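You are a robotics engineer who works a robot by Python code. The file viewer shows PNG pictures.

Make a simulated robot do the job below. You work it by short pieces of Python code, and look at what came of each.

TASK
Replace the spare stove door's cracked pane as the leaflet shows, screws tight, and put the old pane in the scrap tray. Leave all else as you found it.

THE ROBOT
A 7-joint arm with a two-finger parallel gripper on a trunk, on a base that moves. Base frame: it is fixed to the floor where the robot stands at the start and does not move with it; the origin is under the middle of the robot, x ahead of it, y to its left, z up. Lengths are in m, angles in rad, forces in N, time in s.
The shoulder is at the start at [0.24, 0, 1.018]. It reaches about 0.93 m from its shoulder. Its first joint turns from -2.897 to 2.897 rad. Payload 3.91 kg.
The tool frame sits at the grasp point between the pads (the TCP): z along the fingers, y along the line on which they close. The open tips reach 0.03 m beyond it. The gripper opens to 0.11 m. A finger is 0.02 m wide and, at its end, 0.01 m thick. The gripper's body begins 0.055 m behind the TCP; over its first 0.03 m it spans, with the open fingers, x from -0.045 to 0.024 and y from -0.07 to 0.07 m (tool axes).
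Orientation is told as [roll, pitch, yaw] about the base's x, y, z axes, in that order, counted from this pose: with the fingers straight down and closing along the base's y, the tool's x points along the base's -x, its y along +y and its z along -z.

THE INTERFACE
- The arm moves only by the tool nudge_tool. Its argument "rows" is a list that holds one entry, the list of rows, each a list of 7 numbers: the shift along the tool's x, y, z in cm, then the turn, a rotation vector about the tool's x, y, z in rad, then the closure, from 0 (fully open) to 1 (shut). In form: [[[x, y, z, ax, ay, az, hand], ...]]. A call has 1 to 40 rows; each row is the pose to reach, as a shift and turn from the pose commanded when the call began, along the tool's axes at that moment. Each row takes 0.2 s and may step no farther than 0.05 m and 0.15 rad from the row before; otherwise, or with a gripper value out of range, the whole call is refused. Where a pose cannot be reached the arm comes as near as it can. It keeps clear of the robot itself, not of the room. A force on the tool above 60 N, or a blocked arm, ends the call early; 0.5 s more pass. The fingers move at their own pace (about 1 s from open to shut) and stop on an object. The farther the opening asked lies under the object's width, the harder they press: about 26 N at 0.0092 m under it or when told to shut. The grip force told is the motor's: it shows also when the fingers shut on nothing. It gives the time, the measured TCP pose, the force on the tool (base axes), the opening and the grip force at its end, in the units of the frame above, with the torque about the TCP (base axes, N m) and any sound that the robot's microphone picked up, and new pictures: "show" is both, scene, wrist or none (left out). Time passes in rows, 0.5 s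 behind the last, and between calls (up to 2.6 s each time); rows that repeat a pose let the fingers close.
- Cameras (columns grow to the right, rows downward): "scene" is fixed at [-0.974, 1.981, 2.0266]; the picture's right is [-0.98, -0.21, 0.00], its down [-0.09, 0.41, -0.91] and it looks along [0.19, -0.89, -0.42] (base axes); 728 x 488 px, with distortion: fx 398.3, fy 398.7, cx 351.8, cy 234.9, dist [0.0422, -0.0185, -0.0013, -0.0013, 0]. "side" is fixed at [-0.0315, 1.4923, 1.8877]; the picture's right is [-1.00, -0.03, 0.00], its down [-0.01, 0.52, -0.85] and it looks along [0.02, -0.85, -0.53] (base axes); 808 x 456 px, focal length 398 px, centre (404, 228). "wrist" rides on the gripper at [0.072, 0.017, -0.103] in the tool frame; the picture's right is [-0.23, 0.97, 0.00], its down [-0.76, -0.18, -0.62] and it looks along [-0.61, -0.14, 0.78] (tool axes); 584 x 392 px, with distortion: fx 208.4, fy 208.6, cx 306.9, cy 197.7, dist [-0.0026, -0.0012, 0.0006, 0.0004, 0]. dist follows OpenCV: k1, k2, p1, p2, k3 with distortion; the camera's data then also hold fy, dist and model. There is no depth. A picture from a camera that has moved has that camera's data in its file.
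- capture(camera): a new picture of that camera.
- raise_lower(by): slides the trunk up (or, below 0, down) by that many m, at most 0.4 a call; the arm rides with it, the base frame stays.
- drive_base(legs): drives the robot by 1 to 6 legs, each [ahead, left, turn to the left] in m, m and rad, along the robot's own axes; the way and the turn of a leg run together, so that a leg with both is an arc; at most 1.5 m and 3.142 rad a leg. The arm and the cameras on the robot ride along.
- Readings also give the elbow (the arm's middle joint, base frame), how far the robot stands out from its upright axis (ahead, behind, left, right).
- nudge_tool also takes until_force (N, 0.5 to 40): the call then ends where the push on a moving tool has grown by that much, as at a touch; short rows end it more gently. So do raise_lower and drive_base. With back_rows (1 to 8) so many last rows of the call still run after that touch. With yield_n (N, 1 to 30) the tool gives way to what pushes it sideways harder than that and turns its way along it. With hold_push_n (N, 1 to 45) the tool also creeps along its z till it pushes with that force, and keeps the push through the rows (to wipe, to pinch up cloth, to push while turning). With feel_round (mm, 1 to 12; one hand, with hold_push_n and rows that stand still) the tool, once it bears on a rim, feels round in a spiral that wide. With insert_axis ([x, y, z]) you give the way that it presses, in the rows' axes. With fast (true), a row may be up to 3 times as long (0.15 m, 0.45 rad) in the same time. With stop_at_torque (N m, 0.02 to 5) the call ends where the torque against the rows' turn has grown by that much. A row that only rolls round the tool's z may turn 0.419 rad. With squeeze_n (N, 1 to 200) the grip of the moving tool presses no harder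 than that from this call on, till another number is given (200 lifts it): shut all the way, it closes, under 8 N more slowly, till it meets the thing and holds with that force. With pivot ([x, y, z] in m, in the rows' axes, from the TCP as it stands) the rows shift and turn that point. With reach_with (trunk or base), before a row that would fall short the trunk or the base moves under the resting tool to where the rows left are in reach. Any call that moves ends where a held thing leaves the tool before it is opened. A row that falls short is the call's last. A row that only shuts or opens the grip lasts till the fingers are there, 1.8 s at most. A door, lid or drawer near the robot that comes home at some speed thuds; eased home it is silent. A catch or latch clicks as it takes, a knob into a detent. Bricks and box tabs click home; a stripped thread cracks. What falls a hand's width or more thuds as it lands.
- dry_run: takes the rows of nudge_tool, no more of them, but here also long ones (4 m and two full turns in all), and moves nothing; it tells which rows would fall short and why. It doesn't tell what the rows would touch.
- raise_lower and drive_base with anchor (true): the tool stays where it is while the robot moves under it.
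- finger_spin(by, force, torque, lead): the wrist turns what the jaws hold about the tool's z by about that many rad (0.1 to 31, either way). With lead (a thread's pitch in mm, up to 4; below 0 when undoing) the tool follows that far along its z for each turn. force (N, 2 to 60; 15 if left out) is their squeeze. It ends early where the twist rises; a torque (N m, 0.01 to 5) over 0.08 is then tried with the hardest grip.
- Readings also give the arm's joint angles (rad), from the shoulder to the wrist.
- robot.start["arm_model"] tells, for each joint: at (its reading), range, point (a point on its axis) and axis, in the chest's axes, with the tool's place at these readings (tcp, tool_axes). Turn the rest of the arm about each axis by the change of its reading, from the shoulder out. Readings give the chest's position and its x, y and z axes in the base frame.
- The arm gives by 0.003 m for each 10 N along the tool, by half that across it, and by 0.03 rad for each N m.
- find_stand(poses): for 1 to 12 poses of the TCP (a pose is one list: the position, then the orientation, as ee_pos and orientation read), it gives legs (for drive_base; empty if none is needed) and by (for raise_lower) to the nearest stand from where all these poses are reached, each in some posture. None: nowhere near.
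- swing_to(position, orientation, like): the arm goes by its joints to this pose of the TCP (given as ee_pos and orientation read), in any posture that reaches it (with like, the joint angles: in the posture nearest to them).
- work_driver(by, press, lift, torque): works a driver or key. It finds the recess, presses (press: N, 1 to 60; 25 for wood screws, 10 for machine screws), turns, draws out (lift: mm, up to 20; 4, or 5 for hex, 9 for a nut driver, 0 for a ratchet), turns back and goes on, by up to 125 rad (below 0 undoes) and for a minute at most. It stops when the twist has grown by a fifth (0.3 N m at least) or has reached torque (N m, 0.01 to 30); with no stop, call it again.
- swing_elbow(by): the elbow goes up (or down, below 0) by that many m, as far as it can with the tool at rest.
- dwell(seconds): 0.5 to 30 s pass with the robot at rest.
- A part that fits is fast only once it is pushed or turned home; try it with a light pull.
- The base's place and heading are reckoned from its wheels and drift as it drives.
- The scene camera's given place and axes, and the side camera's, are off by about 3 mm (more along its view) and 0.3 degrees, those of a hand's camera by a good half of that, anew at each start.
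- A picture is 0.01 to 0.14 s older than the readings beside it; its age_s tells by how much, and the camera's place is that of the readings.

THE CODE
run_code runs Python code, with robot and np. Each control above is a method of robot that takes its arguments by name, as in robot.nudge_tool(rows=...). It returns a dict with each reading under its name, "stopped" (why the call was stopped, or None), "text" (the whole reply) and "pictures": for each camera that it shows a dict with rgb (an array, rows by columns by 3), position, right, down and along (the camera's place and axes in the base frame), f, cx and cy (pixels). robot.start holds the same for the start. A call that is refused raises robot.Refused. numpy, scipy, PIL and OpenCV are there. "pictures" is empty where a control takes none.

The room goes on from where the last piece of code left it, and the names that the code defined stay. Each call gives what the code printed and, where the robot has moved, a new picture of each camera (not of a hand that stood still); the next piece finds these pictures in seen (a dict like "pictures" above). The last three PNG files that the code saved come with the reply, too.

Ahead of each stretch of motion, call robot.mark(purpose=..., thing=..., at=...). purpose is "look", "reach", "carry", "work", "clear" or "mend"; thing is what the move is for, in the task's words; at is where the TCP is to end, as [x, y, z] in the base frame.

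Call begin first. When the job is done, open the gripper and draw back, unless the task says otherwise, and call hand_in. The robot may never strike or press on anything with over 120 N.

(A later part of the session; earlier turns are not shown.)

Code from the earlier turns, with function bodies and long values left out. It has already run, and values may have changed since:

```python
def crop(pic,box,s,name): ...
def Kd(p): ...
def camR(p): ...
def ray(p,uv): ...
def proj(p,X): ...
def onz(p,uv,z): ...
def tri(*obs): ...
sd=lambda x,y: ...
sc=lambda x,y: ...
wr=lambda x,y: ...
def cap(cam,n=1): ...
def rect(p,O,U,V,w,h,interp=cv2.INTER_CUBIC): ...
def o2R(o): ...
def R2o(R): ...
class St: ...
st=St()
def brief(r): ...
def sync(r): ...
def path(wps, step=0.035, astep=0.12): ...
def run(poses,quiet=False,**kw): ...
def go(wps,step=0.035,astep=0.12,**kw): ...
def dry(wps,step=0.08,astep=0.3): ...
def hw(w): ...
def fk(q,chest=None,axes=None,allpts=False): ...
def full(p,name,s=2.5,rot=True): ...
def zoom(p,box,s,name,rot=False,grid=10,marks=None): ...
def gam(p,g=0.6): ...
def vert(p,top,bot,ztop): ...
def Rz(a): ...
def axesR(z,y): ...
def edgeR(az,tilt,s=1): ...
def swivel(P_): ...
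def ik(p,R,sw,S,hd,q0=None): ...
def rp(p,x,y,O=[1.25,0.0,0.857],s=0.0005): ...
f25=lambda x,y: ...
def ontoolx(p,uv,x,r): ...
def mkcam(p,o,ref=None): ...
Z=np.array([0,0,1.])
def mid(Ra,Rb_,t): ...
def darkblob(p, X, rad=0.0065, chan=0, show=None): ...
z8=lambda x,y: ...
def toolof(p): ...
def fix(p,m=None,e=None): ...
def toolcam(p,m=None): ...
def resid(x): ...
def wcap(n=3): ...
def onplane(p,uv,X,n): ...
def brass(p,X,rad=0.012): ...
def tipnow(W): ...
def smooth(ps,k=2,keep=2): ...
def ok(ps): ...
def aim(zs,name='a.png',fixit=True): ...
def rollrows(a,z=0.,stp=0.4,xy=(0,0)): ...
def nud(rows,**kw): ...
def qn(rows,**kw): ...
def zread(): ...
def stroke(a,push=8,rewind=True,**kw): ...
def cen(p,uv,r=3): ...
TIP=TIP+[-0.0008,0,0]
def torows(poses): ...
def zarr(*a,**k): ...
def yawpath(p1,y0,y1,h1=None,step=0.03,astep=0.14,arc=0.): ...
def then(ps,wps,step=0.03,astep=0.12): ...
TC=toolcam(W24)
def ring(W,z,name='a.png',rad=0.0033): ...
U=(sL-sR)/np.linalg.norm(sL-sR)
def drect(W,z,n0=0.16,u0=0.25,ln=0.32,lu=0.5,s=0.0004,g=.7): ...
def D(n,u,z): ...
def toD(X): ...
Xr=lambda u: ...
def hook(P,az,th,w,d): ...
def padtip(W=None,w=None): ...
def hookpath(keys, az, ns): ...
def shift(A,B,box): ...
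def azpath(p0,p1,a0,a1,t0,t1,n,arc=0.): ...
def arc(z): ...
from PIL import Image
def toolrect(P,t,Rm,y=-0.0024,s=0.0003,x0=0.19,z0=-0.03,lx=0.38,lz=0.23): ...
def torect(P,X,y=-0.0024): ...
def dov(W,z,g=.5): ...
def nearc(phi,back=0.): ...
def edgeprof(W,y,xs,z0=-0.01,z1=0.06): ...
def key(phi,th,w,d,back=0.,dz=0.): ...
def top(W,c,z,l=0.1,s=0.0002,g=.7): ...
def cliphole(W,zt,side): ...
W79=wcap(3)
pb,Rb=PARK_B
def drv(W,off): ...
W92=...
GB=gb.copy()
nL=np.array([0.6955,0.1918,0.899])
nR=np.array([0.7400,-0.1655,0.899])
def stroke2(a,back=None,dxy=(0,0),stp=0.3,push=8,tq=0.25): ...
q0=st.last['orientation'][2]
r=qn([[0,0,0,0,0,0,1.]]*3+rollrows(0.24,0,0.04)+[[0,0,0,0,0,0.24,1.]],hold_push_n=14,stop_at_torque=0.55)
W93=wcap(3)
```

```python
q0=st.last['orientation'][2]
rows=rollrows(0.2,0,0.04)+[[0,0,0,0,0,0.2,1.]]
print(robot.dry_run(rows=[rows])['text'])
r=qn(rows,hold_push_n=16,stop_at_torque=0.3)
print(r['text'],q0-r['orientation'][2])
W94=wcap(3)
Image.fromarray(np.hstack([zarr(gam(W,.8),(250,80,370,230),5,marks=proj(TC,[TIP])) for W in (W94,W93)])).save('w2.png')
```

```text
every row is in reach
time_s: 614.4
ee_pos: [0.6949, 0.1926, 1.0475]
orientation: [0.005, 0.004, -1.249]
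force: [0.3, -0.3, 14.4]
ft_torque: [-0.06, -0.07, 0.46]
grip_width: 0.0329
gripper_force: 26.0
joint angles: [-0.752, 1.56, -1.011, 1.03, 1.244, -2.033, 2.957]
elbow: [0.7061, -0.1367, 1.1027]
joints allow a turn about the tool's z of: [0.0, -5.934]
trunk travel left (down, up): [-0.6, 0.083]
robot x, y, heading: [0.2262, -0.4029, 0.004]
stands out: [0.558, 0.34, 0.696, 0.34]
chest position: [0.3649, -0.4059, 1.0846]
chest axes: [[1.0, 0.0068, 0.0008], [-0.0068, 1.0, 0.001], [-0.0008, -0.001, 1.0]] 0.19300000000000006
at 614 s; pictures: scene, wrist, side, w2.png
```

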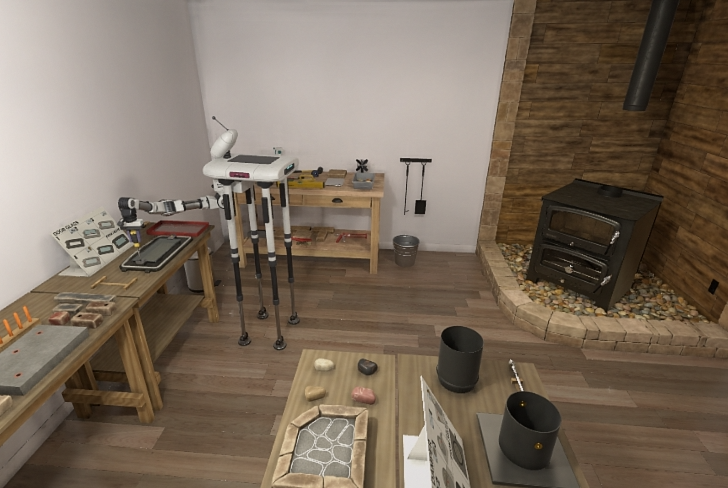

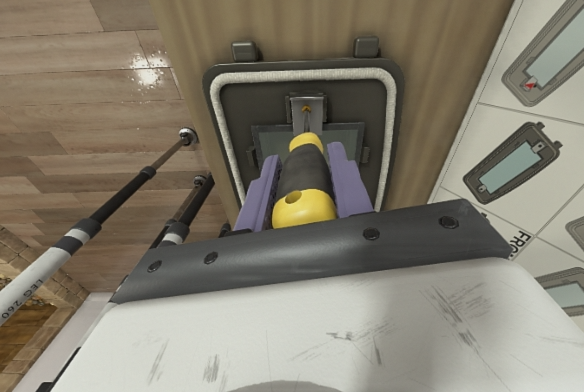

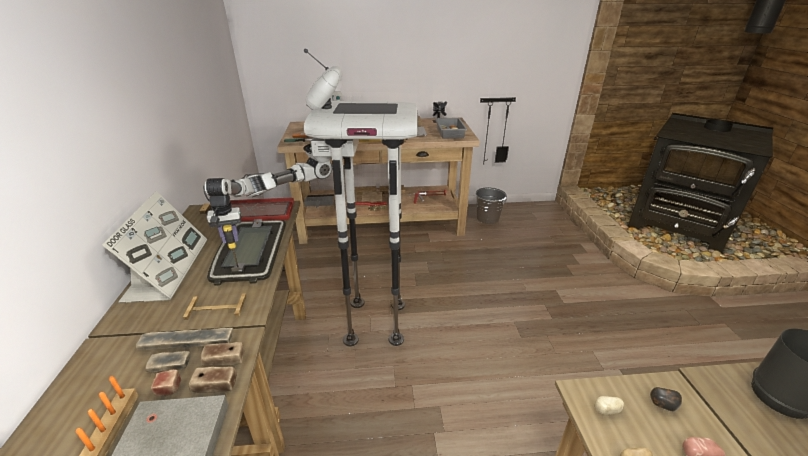

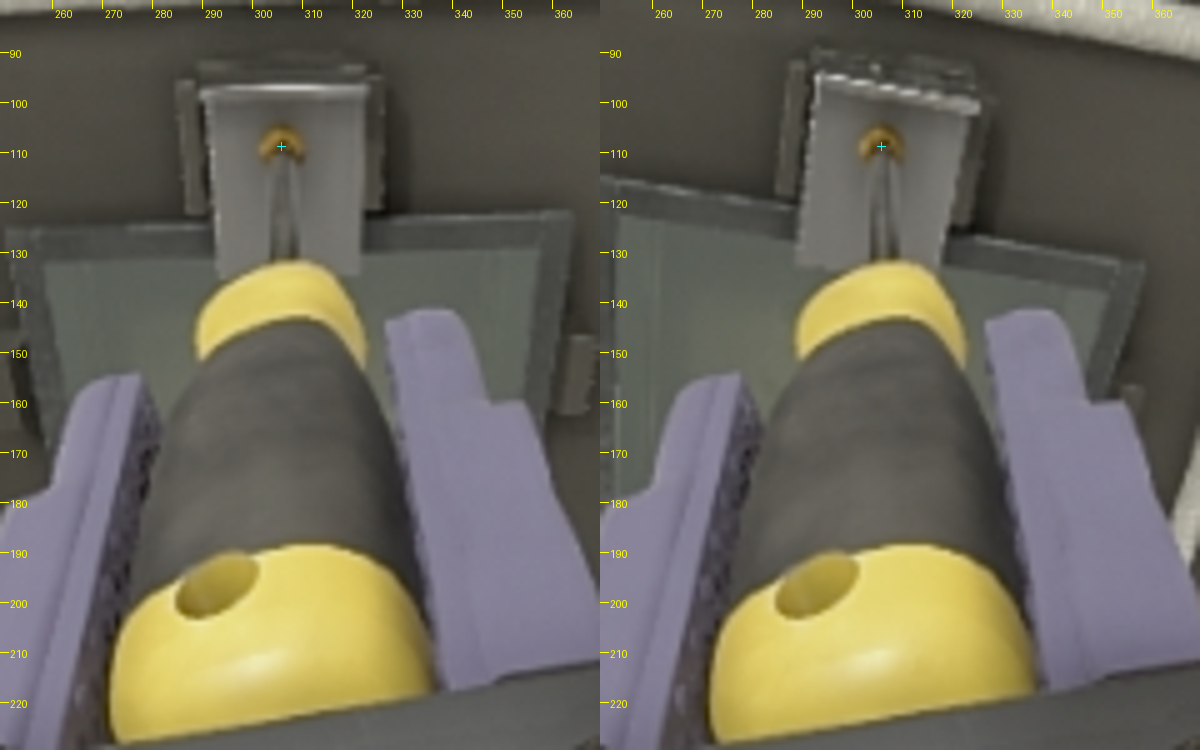

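```python
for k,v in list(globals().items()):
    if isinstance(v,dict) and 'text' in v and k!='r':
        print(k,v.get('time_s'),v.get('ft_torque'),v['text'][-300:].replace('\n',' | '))
Image.fromarray(np.hstack([top(W,nL-U*0.03,0.8805,0.25,0.0005) for W in (W79,W93,W94)])).save('w.png')
r=robot.dwell(seconds=0.5); print(r['text'])
```

```text
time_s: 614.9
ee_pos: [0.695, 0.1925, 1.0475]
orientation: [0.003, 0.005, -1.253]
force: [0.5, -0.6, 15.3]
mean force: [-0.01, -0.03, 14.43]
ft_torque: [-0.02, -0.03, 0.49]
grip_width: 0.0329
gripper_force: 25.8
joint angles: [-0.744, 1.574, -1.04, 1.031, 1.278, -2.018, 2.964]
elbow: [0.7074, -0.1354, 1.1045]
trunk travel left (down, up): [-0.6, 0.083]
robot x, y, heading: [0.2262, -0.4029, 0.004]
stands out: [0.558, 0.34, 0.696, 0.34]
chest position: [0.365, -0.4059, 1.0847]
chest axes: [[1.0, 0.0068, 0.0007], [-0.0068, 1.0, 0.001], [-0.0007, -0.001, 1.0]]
at 615 s; pictures: scene, wrist, side, w.png
```

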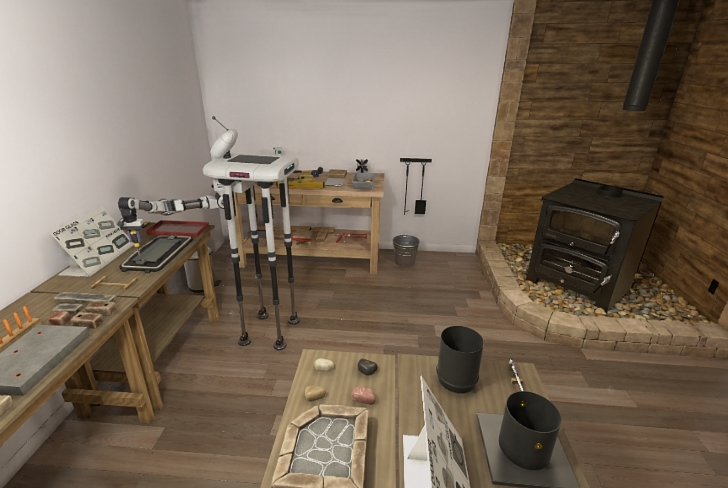

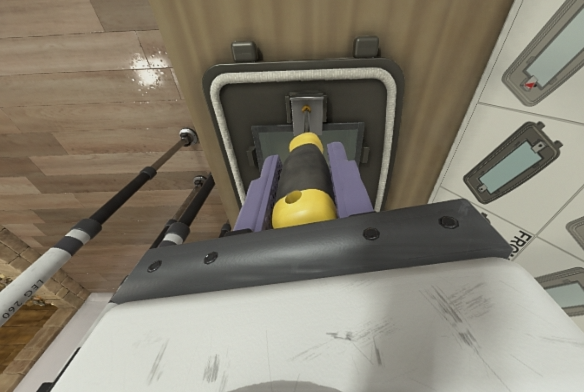

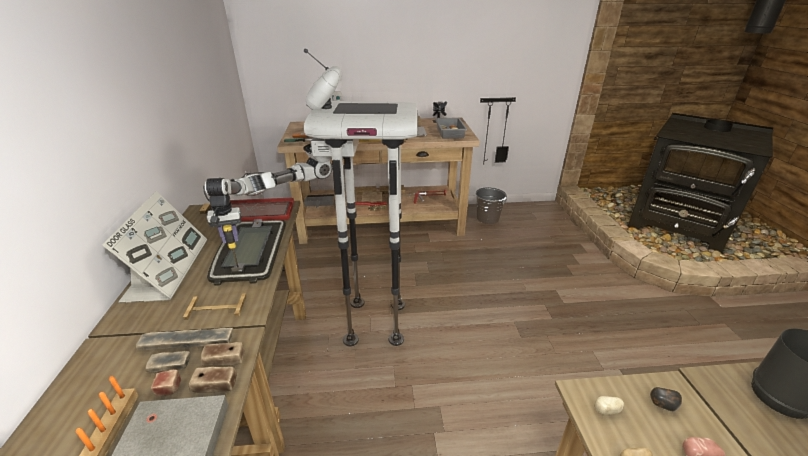

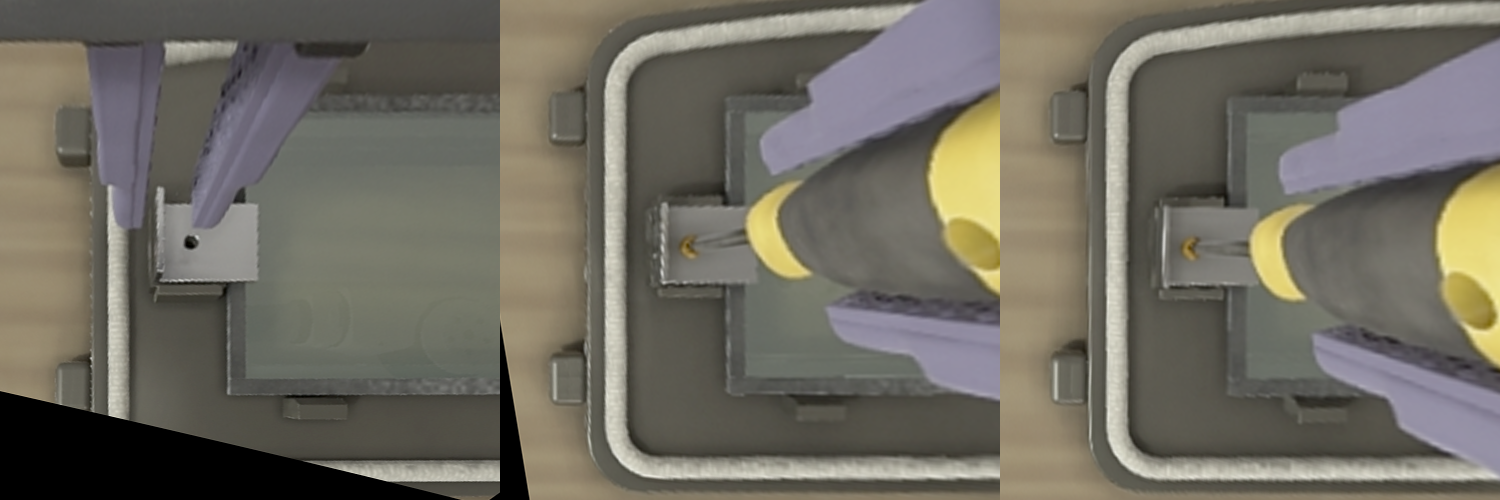

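```python
st.last=r
b=np.pi/2+0.06
r=qn([[0,0,-0.45,0,0,-0.04,1.],[0,0,-1.1,0,0,-0.06,1.]]+[[0,0,-1.1,0,0,-0.06-np.pi/8*(i+1),1.] for i in range(4)]+[[0,0,-0.7,0,0,-b,1.],[0,0,-0.3,0,0,-b,1.]])
print(r['force'],r['ft_torque'],zread(),r['orientation'])
q0=r['orientation'][2]
r=qn([[0,0,0,0,0,0,1.]]*2+rollrows(0.32,0,0.055)+[[0,0,0,0,0,0.32,1.]],hold_push_n=18,stop_at_torque=0.7)
print(r['force'],r['ft_torque'],zread(),q0-r['orientation'][2],r['grip_width'])
W95=wcap(3)
Image.fromarray(np.hstack([zarr(gam(W,.8),(250,80,370,230),5,marks=proj(TC,[TIP])) for W in (W95,W94)])).save('w2.png')
```

```text
[-0.8, 0.8, 10.0] [0.07, 0.09, -0.02] [1.0488 1.0485 1.0491] [0.005, -0.004, 0.363]
time_s: 620.4
ee_pos: [0.6932, 0.1916, 1.0475]
orientation: [-0.003, 0.001, 0.085]
force: [-0.9, 0.5, 1.5]
ft_torque: [-0.04, 0.04, 0.09]
grip_width: 0.0329
gripper_force: 26.0
joint angles: [-0.679, 1.738, -1.339, 1.031, 1.599, -1.855, 1.655]
elbow: [0.7183, -0.1542, 1.15]
joints allow a turn about the tool's z of: [1.222, -4.538]
trunk travel left (down, up): [-0.599, 0.084]
robot x, y, heading: [0.2263, -0.4028, 0.004]
stands out: [0.556, 0.34, 0.653, 0.34]
chest position: [0.3649, -0.4066, 1.0835]
chest axes: [[1.0, 0.0068, 0.0002], [-0.0068, 1.0, 0.0001], [-0.0002, -0.0001, 1.0]]
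stopped in row 9: the torque grew by the amount asked; the commanded pose is now the measured one
[-0.9, 0.5, 1.5] [-0.04, 0.04, 0.09] [1.0475 1.0484 1.0497] 0.27799999999999997 0.0329
at 620 s; pictures: scene, wrist, side, w2.png
```

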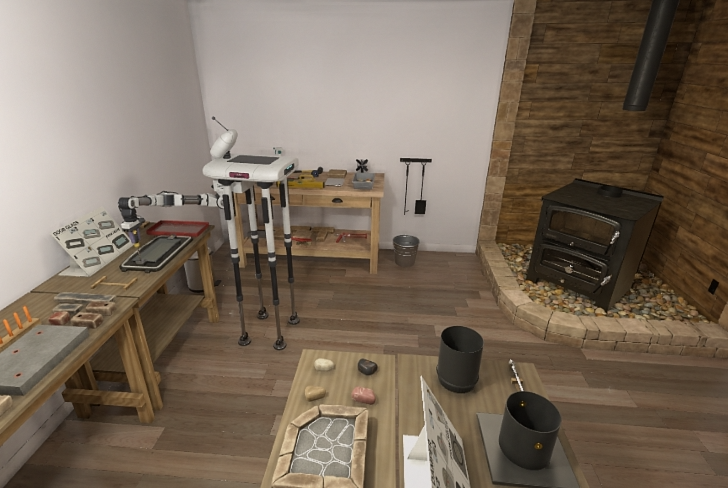

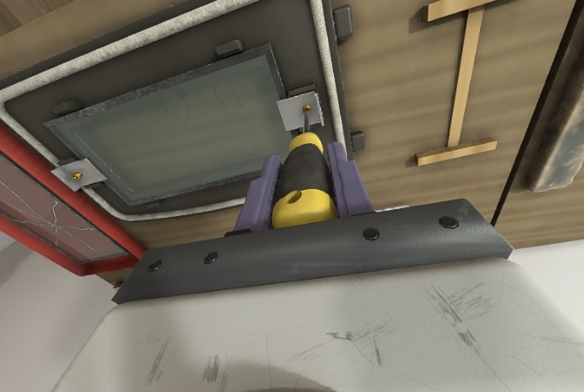

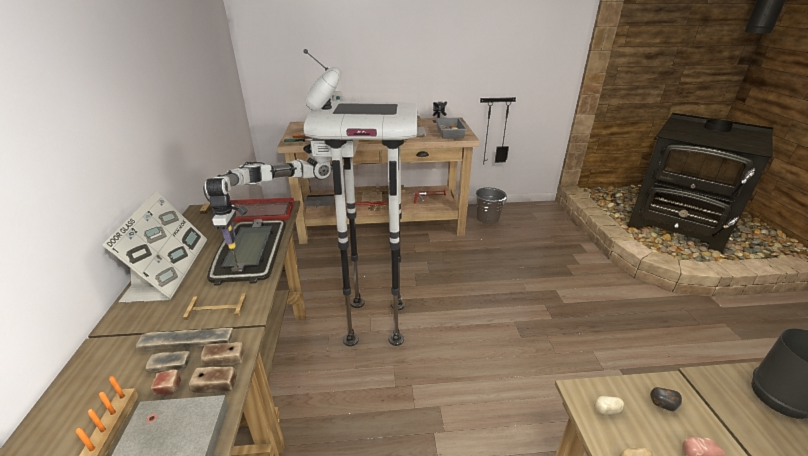

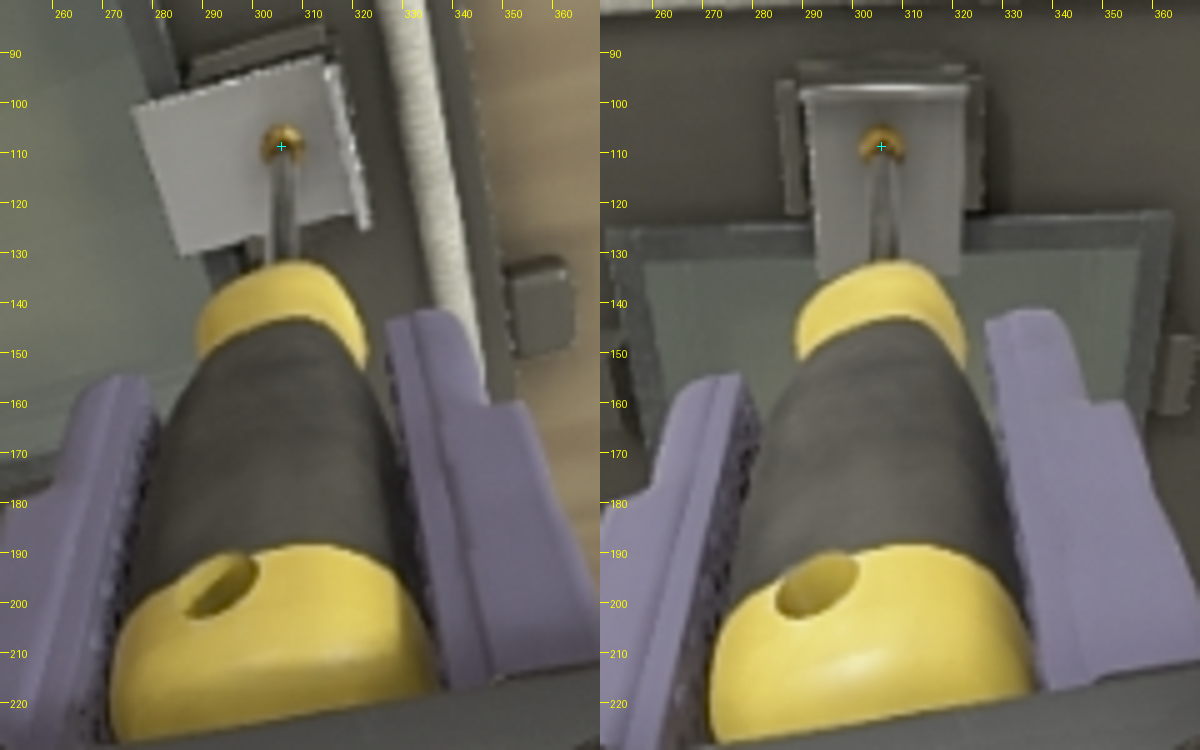

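```python
yR=2.59; pR=nR-o2R([0,0,yR])@TIP
y0=R2o(st.R)[2]
ps=path([(st.p+Z*0.012,o2R([0,0,y0+0.02]),None,0.006),(st.p+Z*0.035,None,None,0.025)])
s=(st.p,st.R,st.h); st.p,st.R,st.h=ps[-1]
ps+=yawpath(pR+Z*0.022,y0+0.02,yR,step=0.032,arc=0.005); st.p,st.R,st.h=s
ps=smooth(then(ps,[(pR,None,None,0.012)]),1,2)
if ok(ps):
    robot.mark(purpose='carry',thing='screwdriver',at=[float(x) for x in pR])
    r=run(ps); dl=aim(0.892)
```

```text
every row is in reach
time_s: 625.4 | stopped: None | ee_pos: [0.7416, -0.1672, 1.0605] | orientation: [-0.006, -0.001, 2.591] | force: [-1.0, -0.1, -1.8] | ft_torque: [-0.04, 0.02, -0.01] | grip_width: 0.0329 | gripper_force: 25.9 | joint angles: [0.419, 1.792, -1.162, 2.145, 1.981, -1.773, -0.768] | elbow: [0.7977, -0.5128, 1.1793] | chest position: [0.3652, -0.4065, 1.0845]
   joints allow a turn about the tool's z of : [3.84, -2.269]
head [ 0.7405 -0.1662  0.892 ] dia 0.011248145154719521 off [-0.0008 -0.0015  0.    ] tip [ 0.7413 -0.1647  0.8974]
at 625 s; pictures: scene, wrist, side, a.png
```

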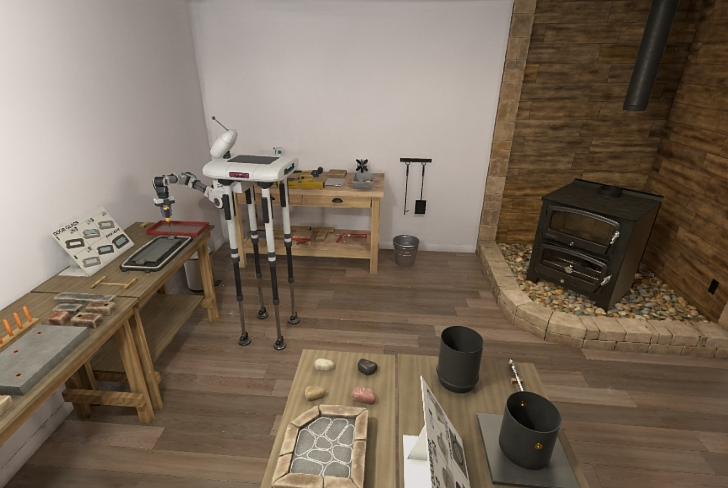

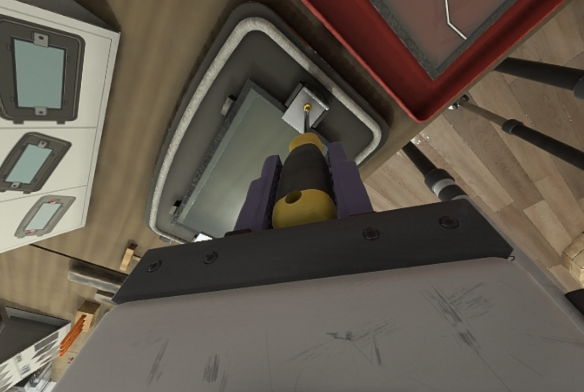

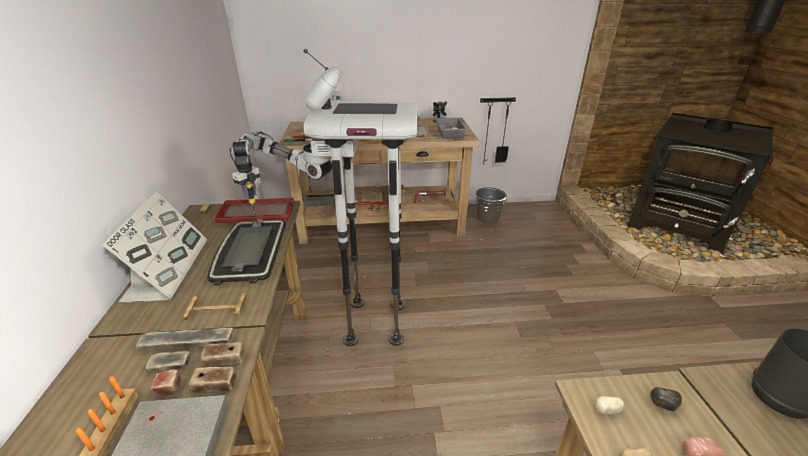

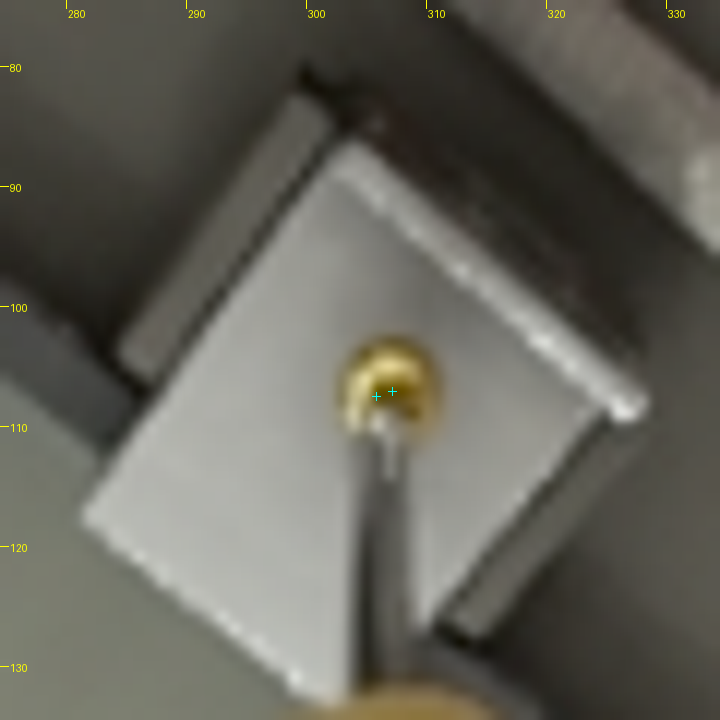

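```python
TIP=TIP+np.array([0,0.0006,0])
g=st.p+np.array([-0.0005,-0.0007,0])
robot.mark(purpose='work',thing='right screw',at=[float(g[0]),float(g[1]),1.048])
r=run([(g-Z*z,st.R,1.0) for z in (0.002,0.0045,0.007,0.009,0.011,0.0125)],until_force=4)
z=zread(); print(z); dl=aim(0.892,'a.png')
if z.mean()<1.0552:
    r=stroke2(3.14,back=0); dl=aim(0.8915,'b.png')
```

```text
time_s: 627.1 | stopped: stopped in row 6: the force on the tool changed by as much as was asked; the commanded pose now lies on the row's line, as far along as the tool got | ee_pos: [0.7412, -0.1683, 1.0522] | orientation: [-0.006, 0.001, 2.59] | force: [-0.5, -0.6, -0.1] | ft_torque: [-0.06, 0.0, -0.02] | grip_width: 0.0329 | gripper_force: 26.7 | joint angles: [0.421, 1.78, -1.176, 2.159, 1.965, -1.766, -0.763] | elbow: [0.7974, -0.5156, 1.1715] | chest position: [0.365, -0.4066, 1.0845]
   joints allow a turn about the tool's z of : [3.84, -2.269]
   stopped in row 6 : the force on the tool changed by as much as was asked; the commanded pose now lies on the row's line, as far along as the tool got
[1.0522 1.0523 1.0537]
head [ 0.7418 -0.1651  0.892 ] dia 0.011569000939038043 off [0.0006 0.0001 0.    ] tip [ 0.7413 -0.1652  0.8893]
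z [1.0528 1.0519 1.0532] 1.0526 F [0.44, 0.35, 7.36] T [0.05, -0.1, -0.02] o [0.011, -0.001, -0.547] turned 2.95
head [ 0.742  -0.1635  0.8915] dia 0.012144302227240614 off [-0.0005 -0.0001  0.    ] tip [ 0.7426 -0.1635  0.889 ]
at 630 s; pictures: scene, wrist, side, a.png, b.png
```

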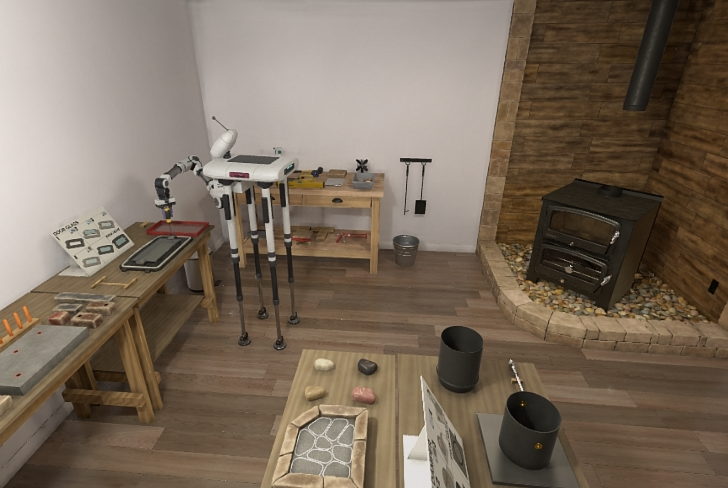

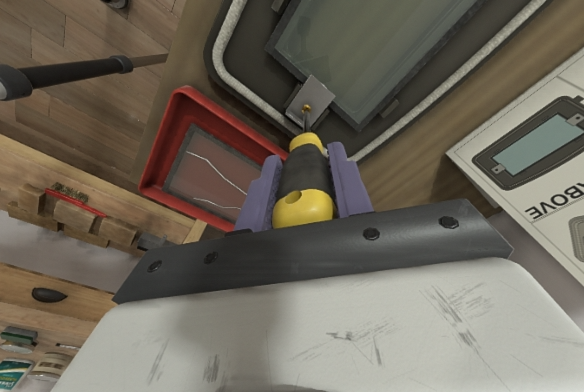

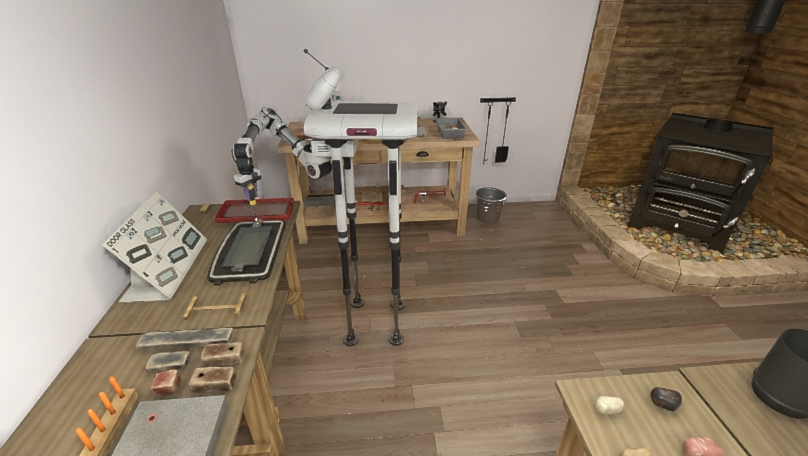

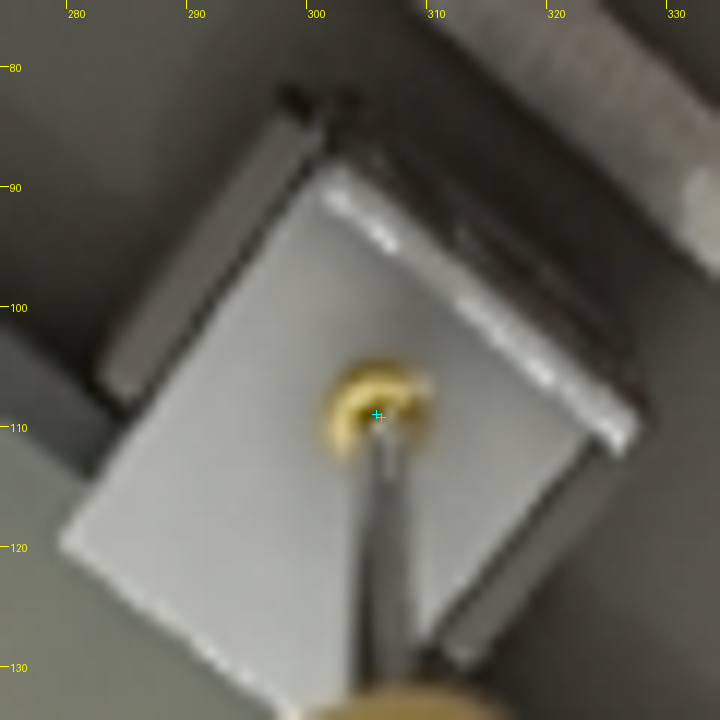

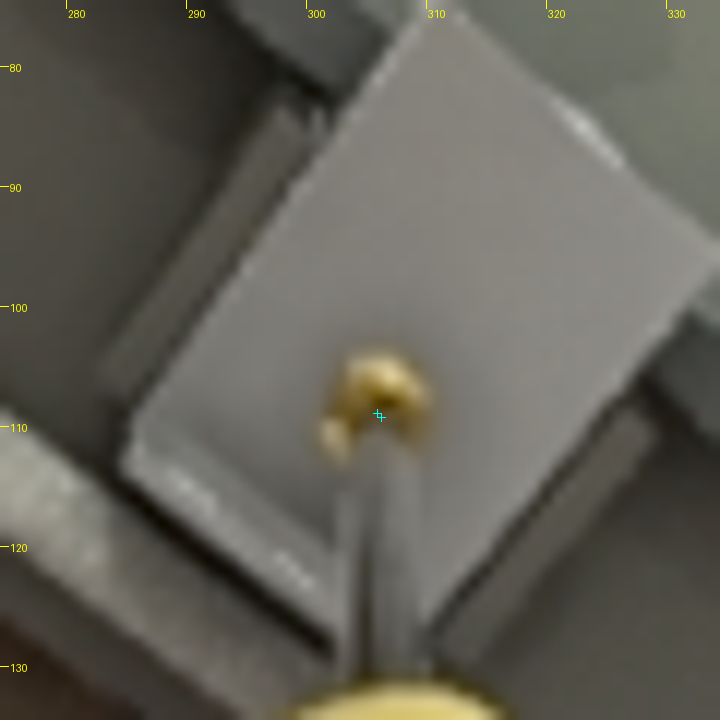

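```python
for i in range(4):
    r=stroke2(4.712)
    if r['stopped'] or np.linalg.norm(r['mean force'][:2])>3 or not 1.046<r['ee_pos'][2]<1.0545: break
dl=aim(0.889,'b.png')
```

```text
z [1.0508 1.0505 1.0522] 1.0512 F [0.7, -0.07, 7.1] T [0.04, -0.16, 0.01] o [0.011, -0.006, -0.551] turned 4.53
z [1.0497 1.0501 1.0515] 1.0504 F [0.86, -0.01, 7.22] T [0.01, -0.18, 0.0] o [0.006, -0.007, -0.547] turned 4.52
z [1.0497 1.0493 1.05  ] 1.0497 F [0.93, -0.01, 7.44] T [0.0, -0.15, 0.03] o [0.011, -0.004, -0.553] turned 4.52
z [1.0471 1.0495 1.0499] 1.0488 F [1.45, 0.13, 6.97] T [0.0, -0.32, 0.03] o [0.017, -0.013, -0.552] turned 4.54
head [ 0.7405 -0.1639  0.889 ] dia 0.011608035453844258 off [-0.001   0.0005  0.    ] tip [ 0.7414 -0.1644  0.8866]
at 661 s; pictures: scene, wrist, side, b.png
```

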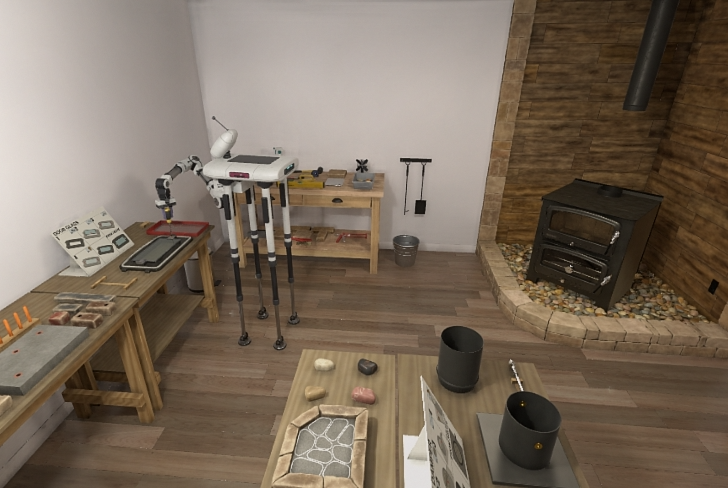

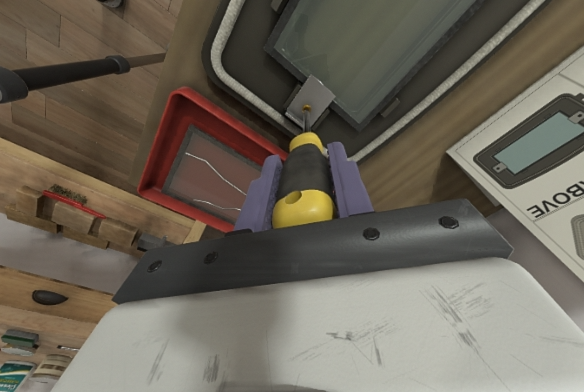

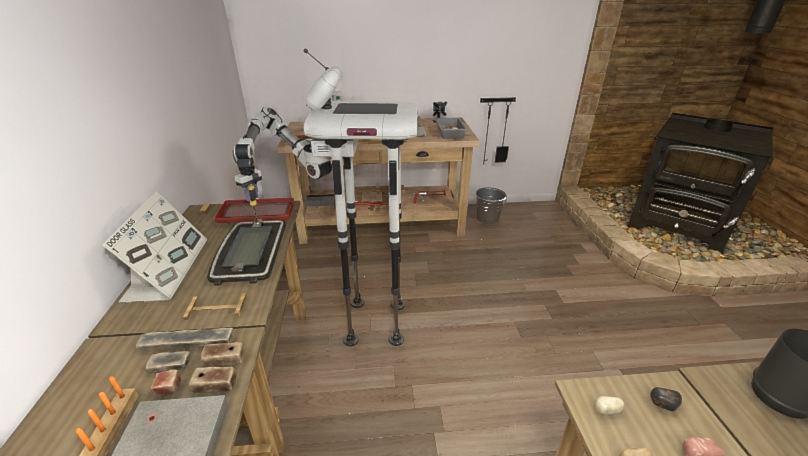

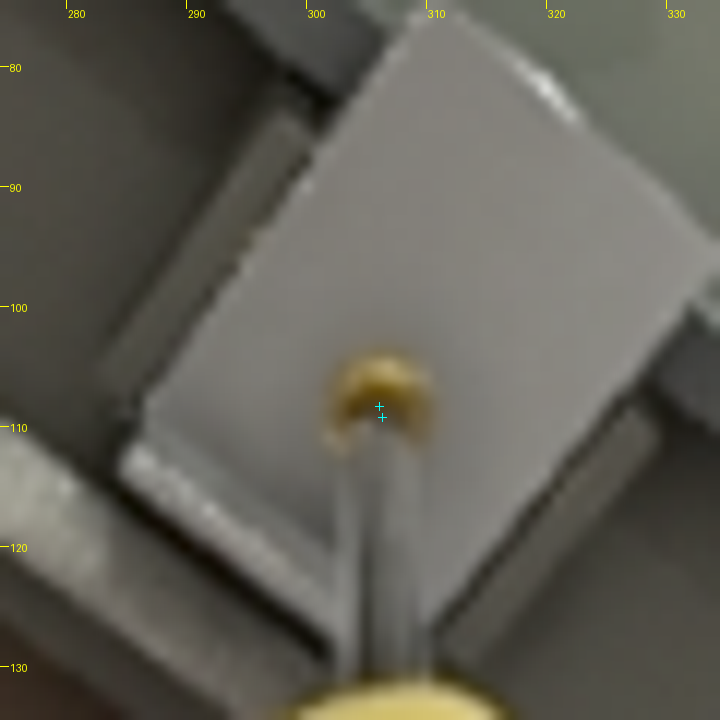

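```python
r=stroke2(4.712,dxy=(0.0011,0.0002),stp=0.15,push=12,tq=0.25)
print(r['text'] if not r['stopped'] else '')
dl=aim(0.888,'b.png')
```

```text
time_s: 670.9
ee_pos: [0.7383, -0.1681, 1.0478]
orientation: [0.003, -0.006, 0.686]
force: [-0.5, -0.3, -1.0]
ft_torque: [-0.07, 0.07, -0.01]
grip_width: 0.0329
gripper_force: 26.6
joint angles: [0.557, 2.162, -1.346, 2.173, 2.176, -1.4, 0.956]
elbow: [0.7321, -0.5274, 1.289]
joints allow a turn about the tool's z of: [1.92, -4.189]
trunk travel left (down, up): [-0.6, 0.083]
robot x, y, heading: [0.2262, -0.4029, 0.004]
stands out: [0.59, 0.34, 0.34, 0.34]
chest position: [0.3653, -0.4049, 1.0844]
chest axes: [[1.0, 0.0067, 0.0002], [-0.0067, 1.0, 0.0], [-0.0002, 0.0, 1.0]]
stopped in row 27: the torque grew by the amount asked; the commanded pose is now the measured one
z [1.0478 1.0491 1.0493] 1.0487 F [-0.5, -0.3, -1.0] T [-0.07, 0.07, -0.01] o [0.003, -0.006, 0.686] turned 3.29

head [ 0.7399 -0.1655  0.888 ] dia 0.011521345674197724 off [-0.0004 -0.0003  0.    ] tip [ 0.7403 -0.1651  0.8861]
at 671 s; pictures: scene, wrist, side, b.png
```

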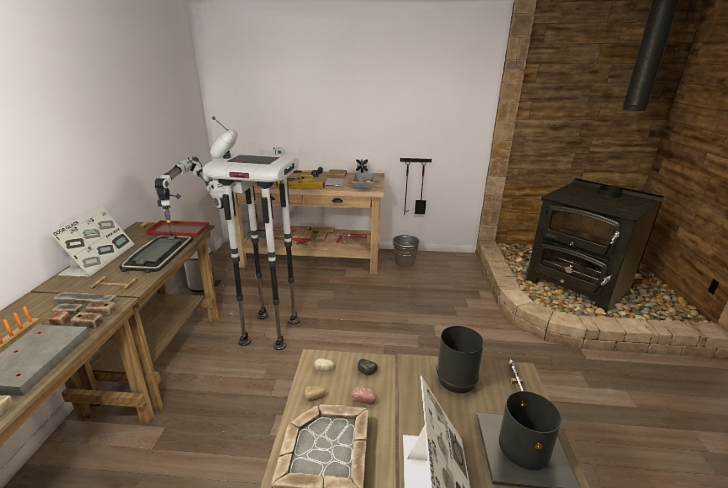

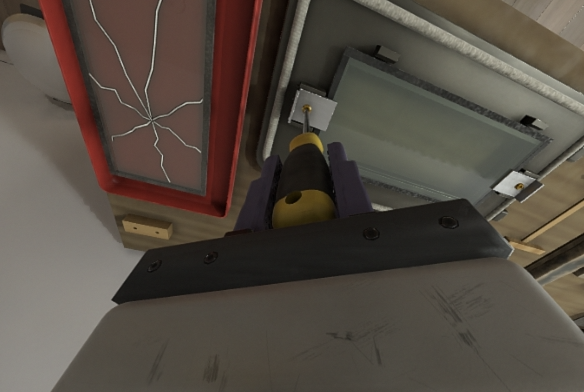

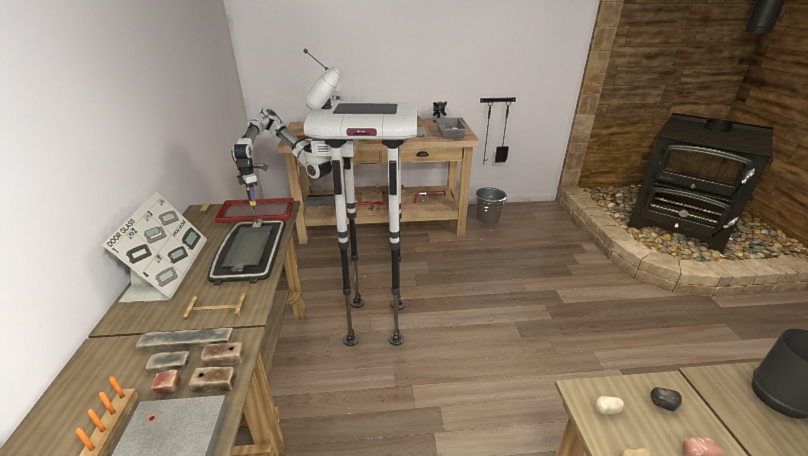

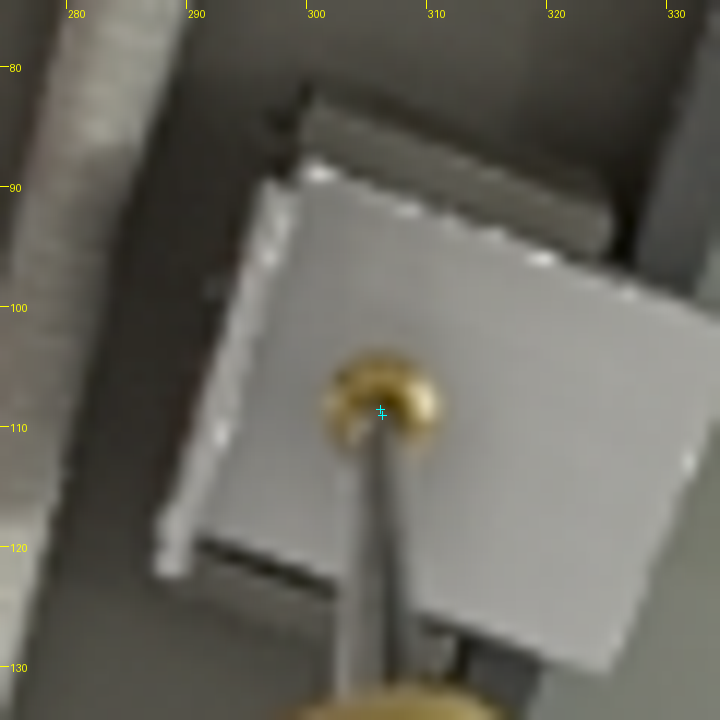

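```python
q0=st.last['orientation'][2]
r=qn([[0,0,0,0,0,0,1.]]*3+rollrows(0.7,0,0.055)+[[0,0,0,0,0,0.7,1.]],hold_push_n=18,stop_at_torque=0.66)
print(r['stopped'],r['force'],r['ft_torque'],zread(),q0-r['orientation'][2],r['grip_width'])
W96=wcap(3)
Image.fromarray(np.hstack([zarr(gam(W,.8),(250,80,370,230),5,marks=proj(TC,[TIP])) for W in (W96,W92)])).save('w2.png')
```

```text
time_s: 677.2
ee_pos: [0.737, -0.1668, 1.0475]
orientation: [0.002, -0.011, 0.161]
force: [-0.4, 0.0, -0.2]
ft_torque: [-0.12, 0.06, 0.08]
grip_width: 0.0329
gripper_force: 26.0
joint angles: [0.552, 2.176, -1.349, 2.175, 2.18, -1.391, 1.485]
elbow: [0.7303, -0.5247, 1.2965]
joints allow a turn about the tool's z of: [1.396, -4.712]
trunk travel left (down, up): [-0.6, 0.083]
robot x, y, heading: [0.2262, -0.4029, 0.004]
stands out: [0.588, 0.34, 0.34, 0.34]
chest position: [0.3652, -0.4049, 1.0843]
chest axes: [[1.0, 0.0067, 0.0003], [-0.0067, 1.0, 0.0001], [-0.0003, -0.0001, 1.0]]
stopped in row 14: the torque grew by the amount asked; the commanded pose is now the measured one
stopped in row 14: the torque grew by the amount asked; the commanded pose is now the measured one [-0.4, 0.0, -0.2] [-0.12, 0.06, 0.08] [1.0475 1.0484 1.0495] 0.525 0.0329
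at 677 s; pictures: scene, wrist, side, w2.png
```

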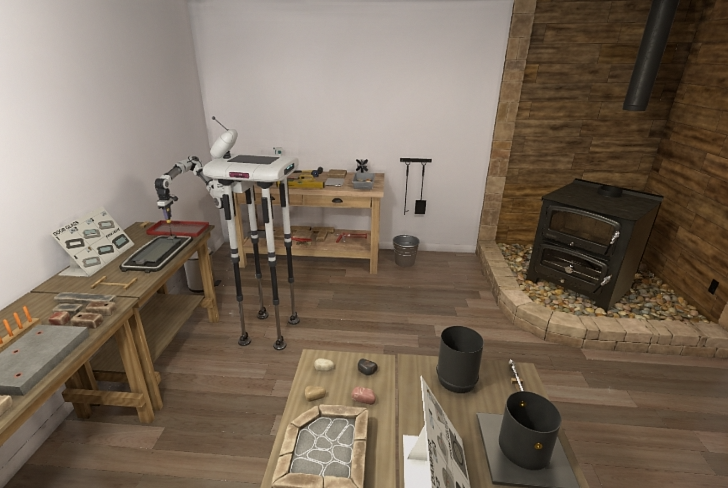

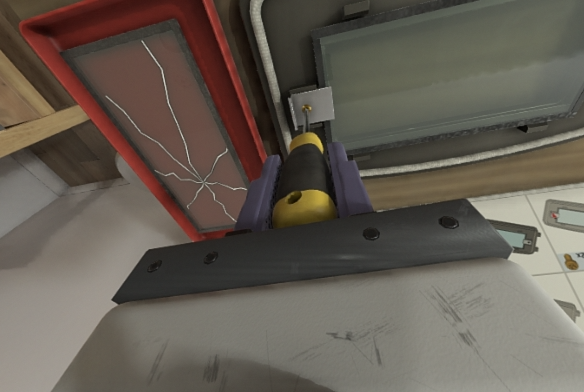

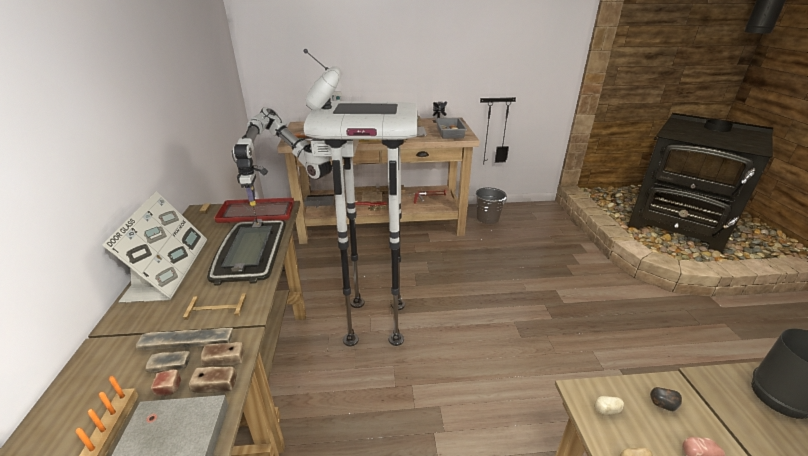

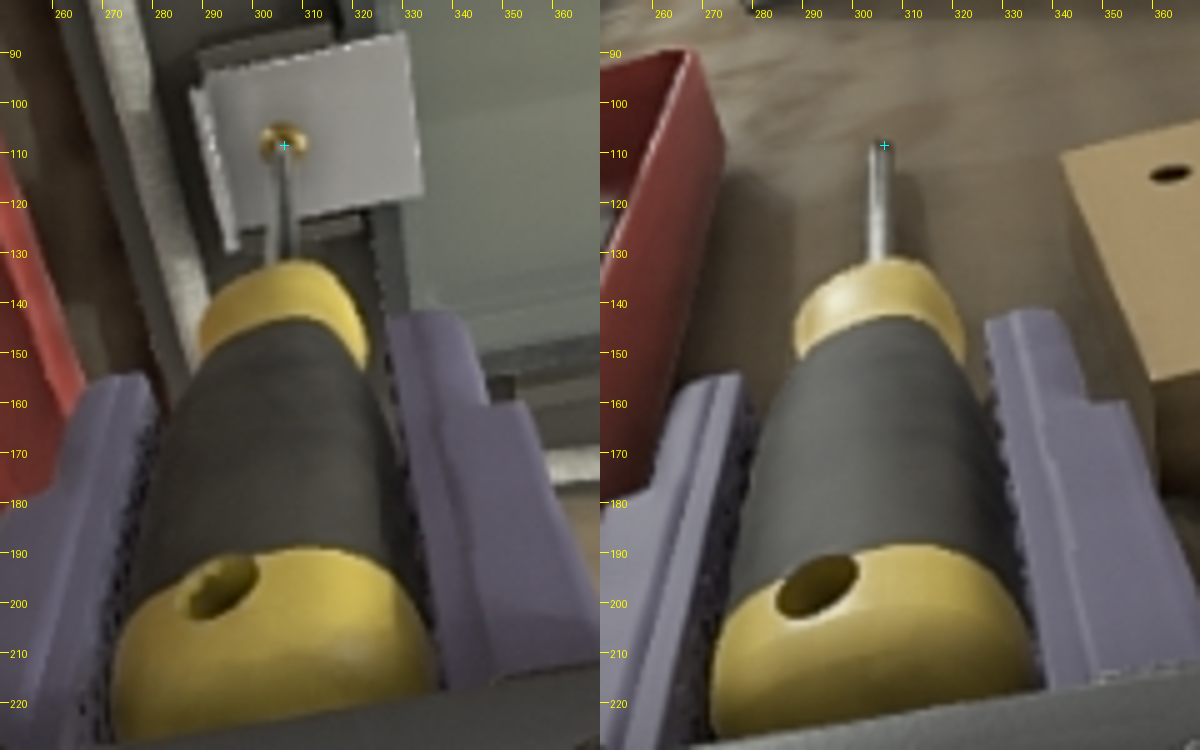

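```python
gb=GB.copy()
va=np.array([0.775,-0.165,1.105])
ps=path([(st.p+Z*0.012,o2R([0,0,0.18]),None,0.006),(st.p+Z*0.04,None,None,0.028),(va,o2R([0,0,0.25]),None),((gb+Z*0.06+va)/2+Z*0.045,mid(o2R([0,0,0.25]),Rb,0.5),None),(gb+Z*0.06,Rb,None),(gb+Z*0.02,Rb,None,0.02),(gb+Z*0.008,Rb,None,0.012)],0.03,0.13)
ps=smooth(ps,2,2)
print(len(ps)); print(np.round([toD(p+R@TIP) for p,R,h in ps[::2]],3))
if ok(ps):
    robot.mark(purpose='carry',thing='screwdriver',at=[float(x) for x in gb])
    r=run(ps)
    W97=wcap(2); print(W97['t']-st.p)
```

```text
26
[[ 0.004 -0.18   0.891]
 [ 0.01  -0.181  0.917]
 [ 0.038 -0.188  0.937]
 [ 0.046 -0.192  0.935]
 [ 0.056 -0.2    0.933]
 [ 0.071 -0.206  0.936]
 [ 0.092 -0.213  0.943]
 [ 0.118 -0.221  0.943]
 [ 0.151 -0.233  0.936]
 [ 0.189 -0.249  0.93 ]
 [ 0.232 -0.27   0.923]
 [ 0.275 -0.291  0.912]
 [ 0.28  -0.297  0.877]]
every row is in reach
time_s: 682.7 | stopped: None | ee_pos: [1.0454, -0.407, 0.873] | orientation: [0.034, 1.511, -1.421] | force: [-1.0, 0.5, -1.0] | ft_torque: [-0.07, -0.02, -0.01] | grip_width: 0.0329 | gripper_force: 26.3 | joint angles: [0.81, 1.037, -1.19, 0.979, 2.436, -1.607, 1.548] | elbow: [0.7071, -0.6101, 0.9115] | chest position: [0.3656, -0.4048, 1.0844]
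   joints allow a turn about the tool's z of : [1.571, -4.712]
[ 0.0002  0.0014 -0.0017]
at 683 s; pictures: scene, wrist, side
```

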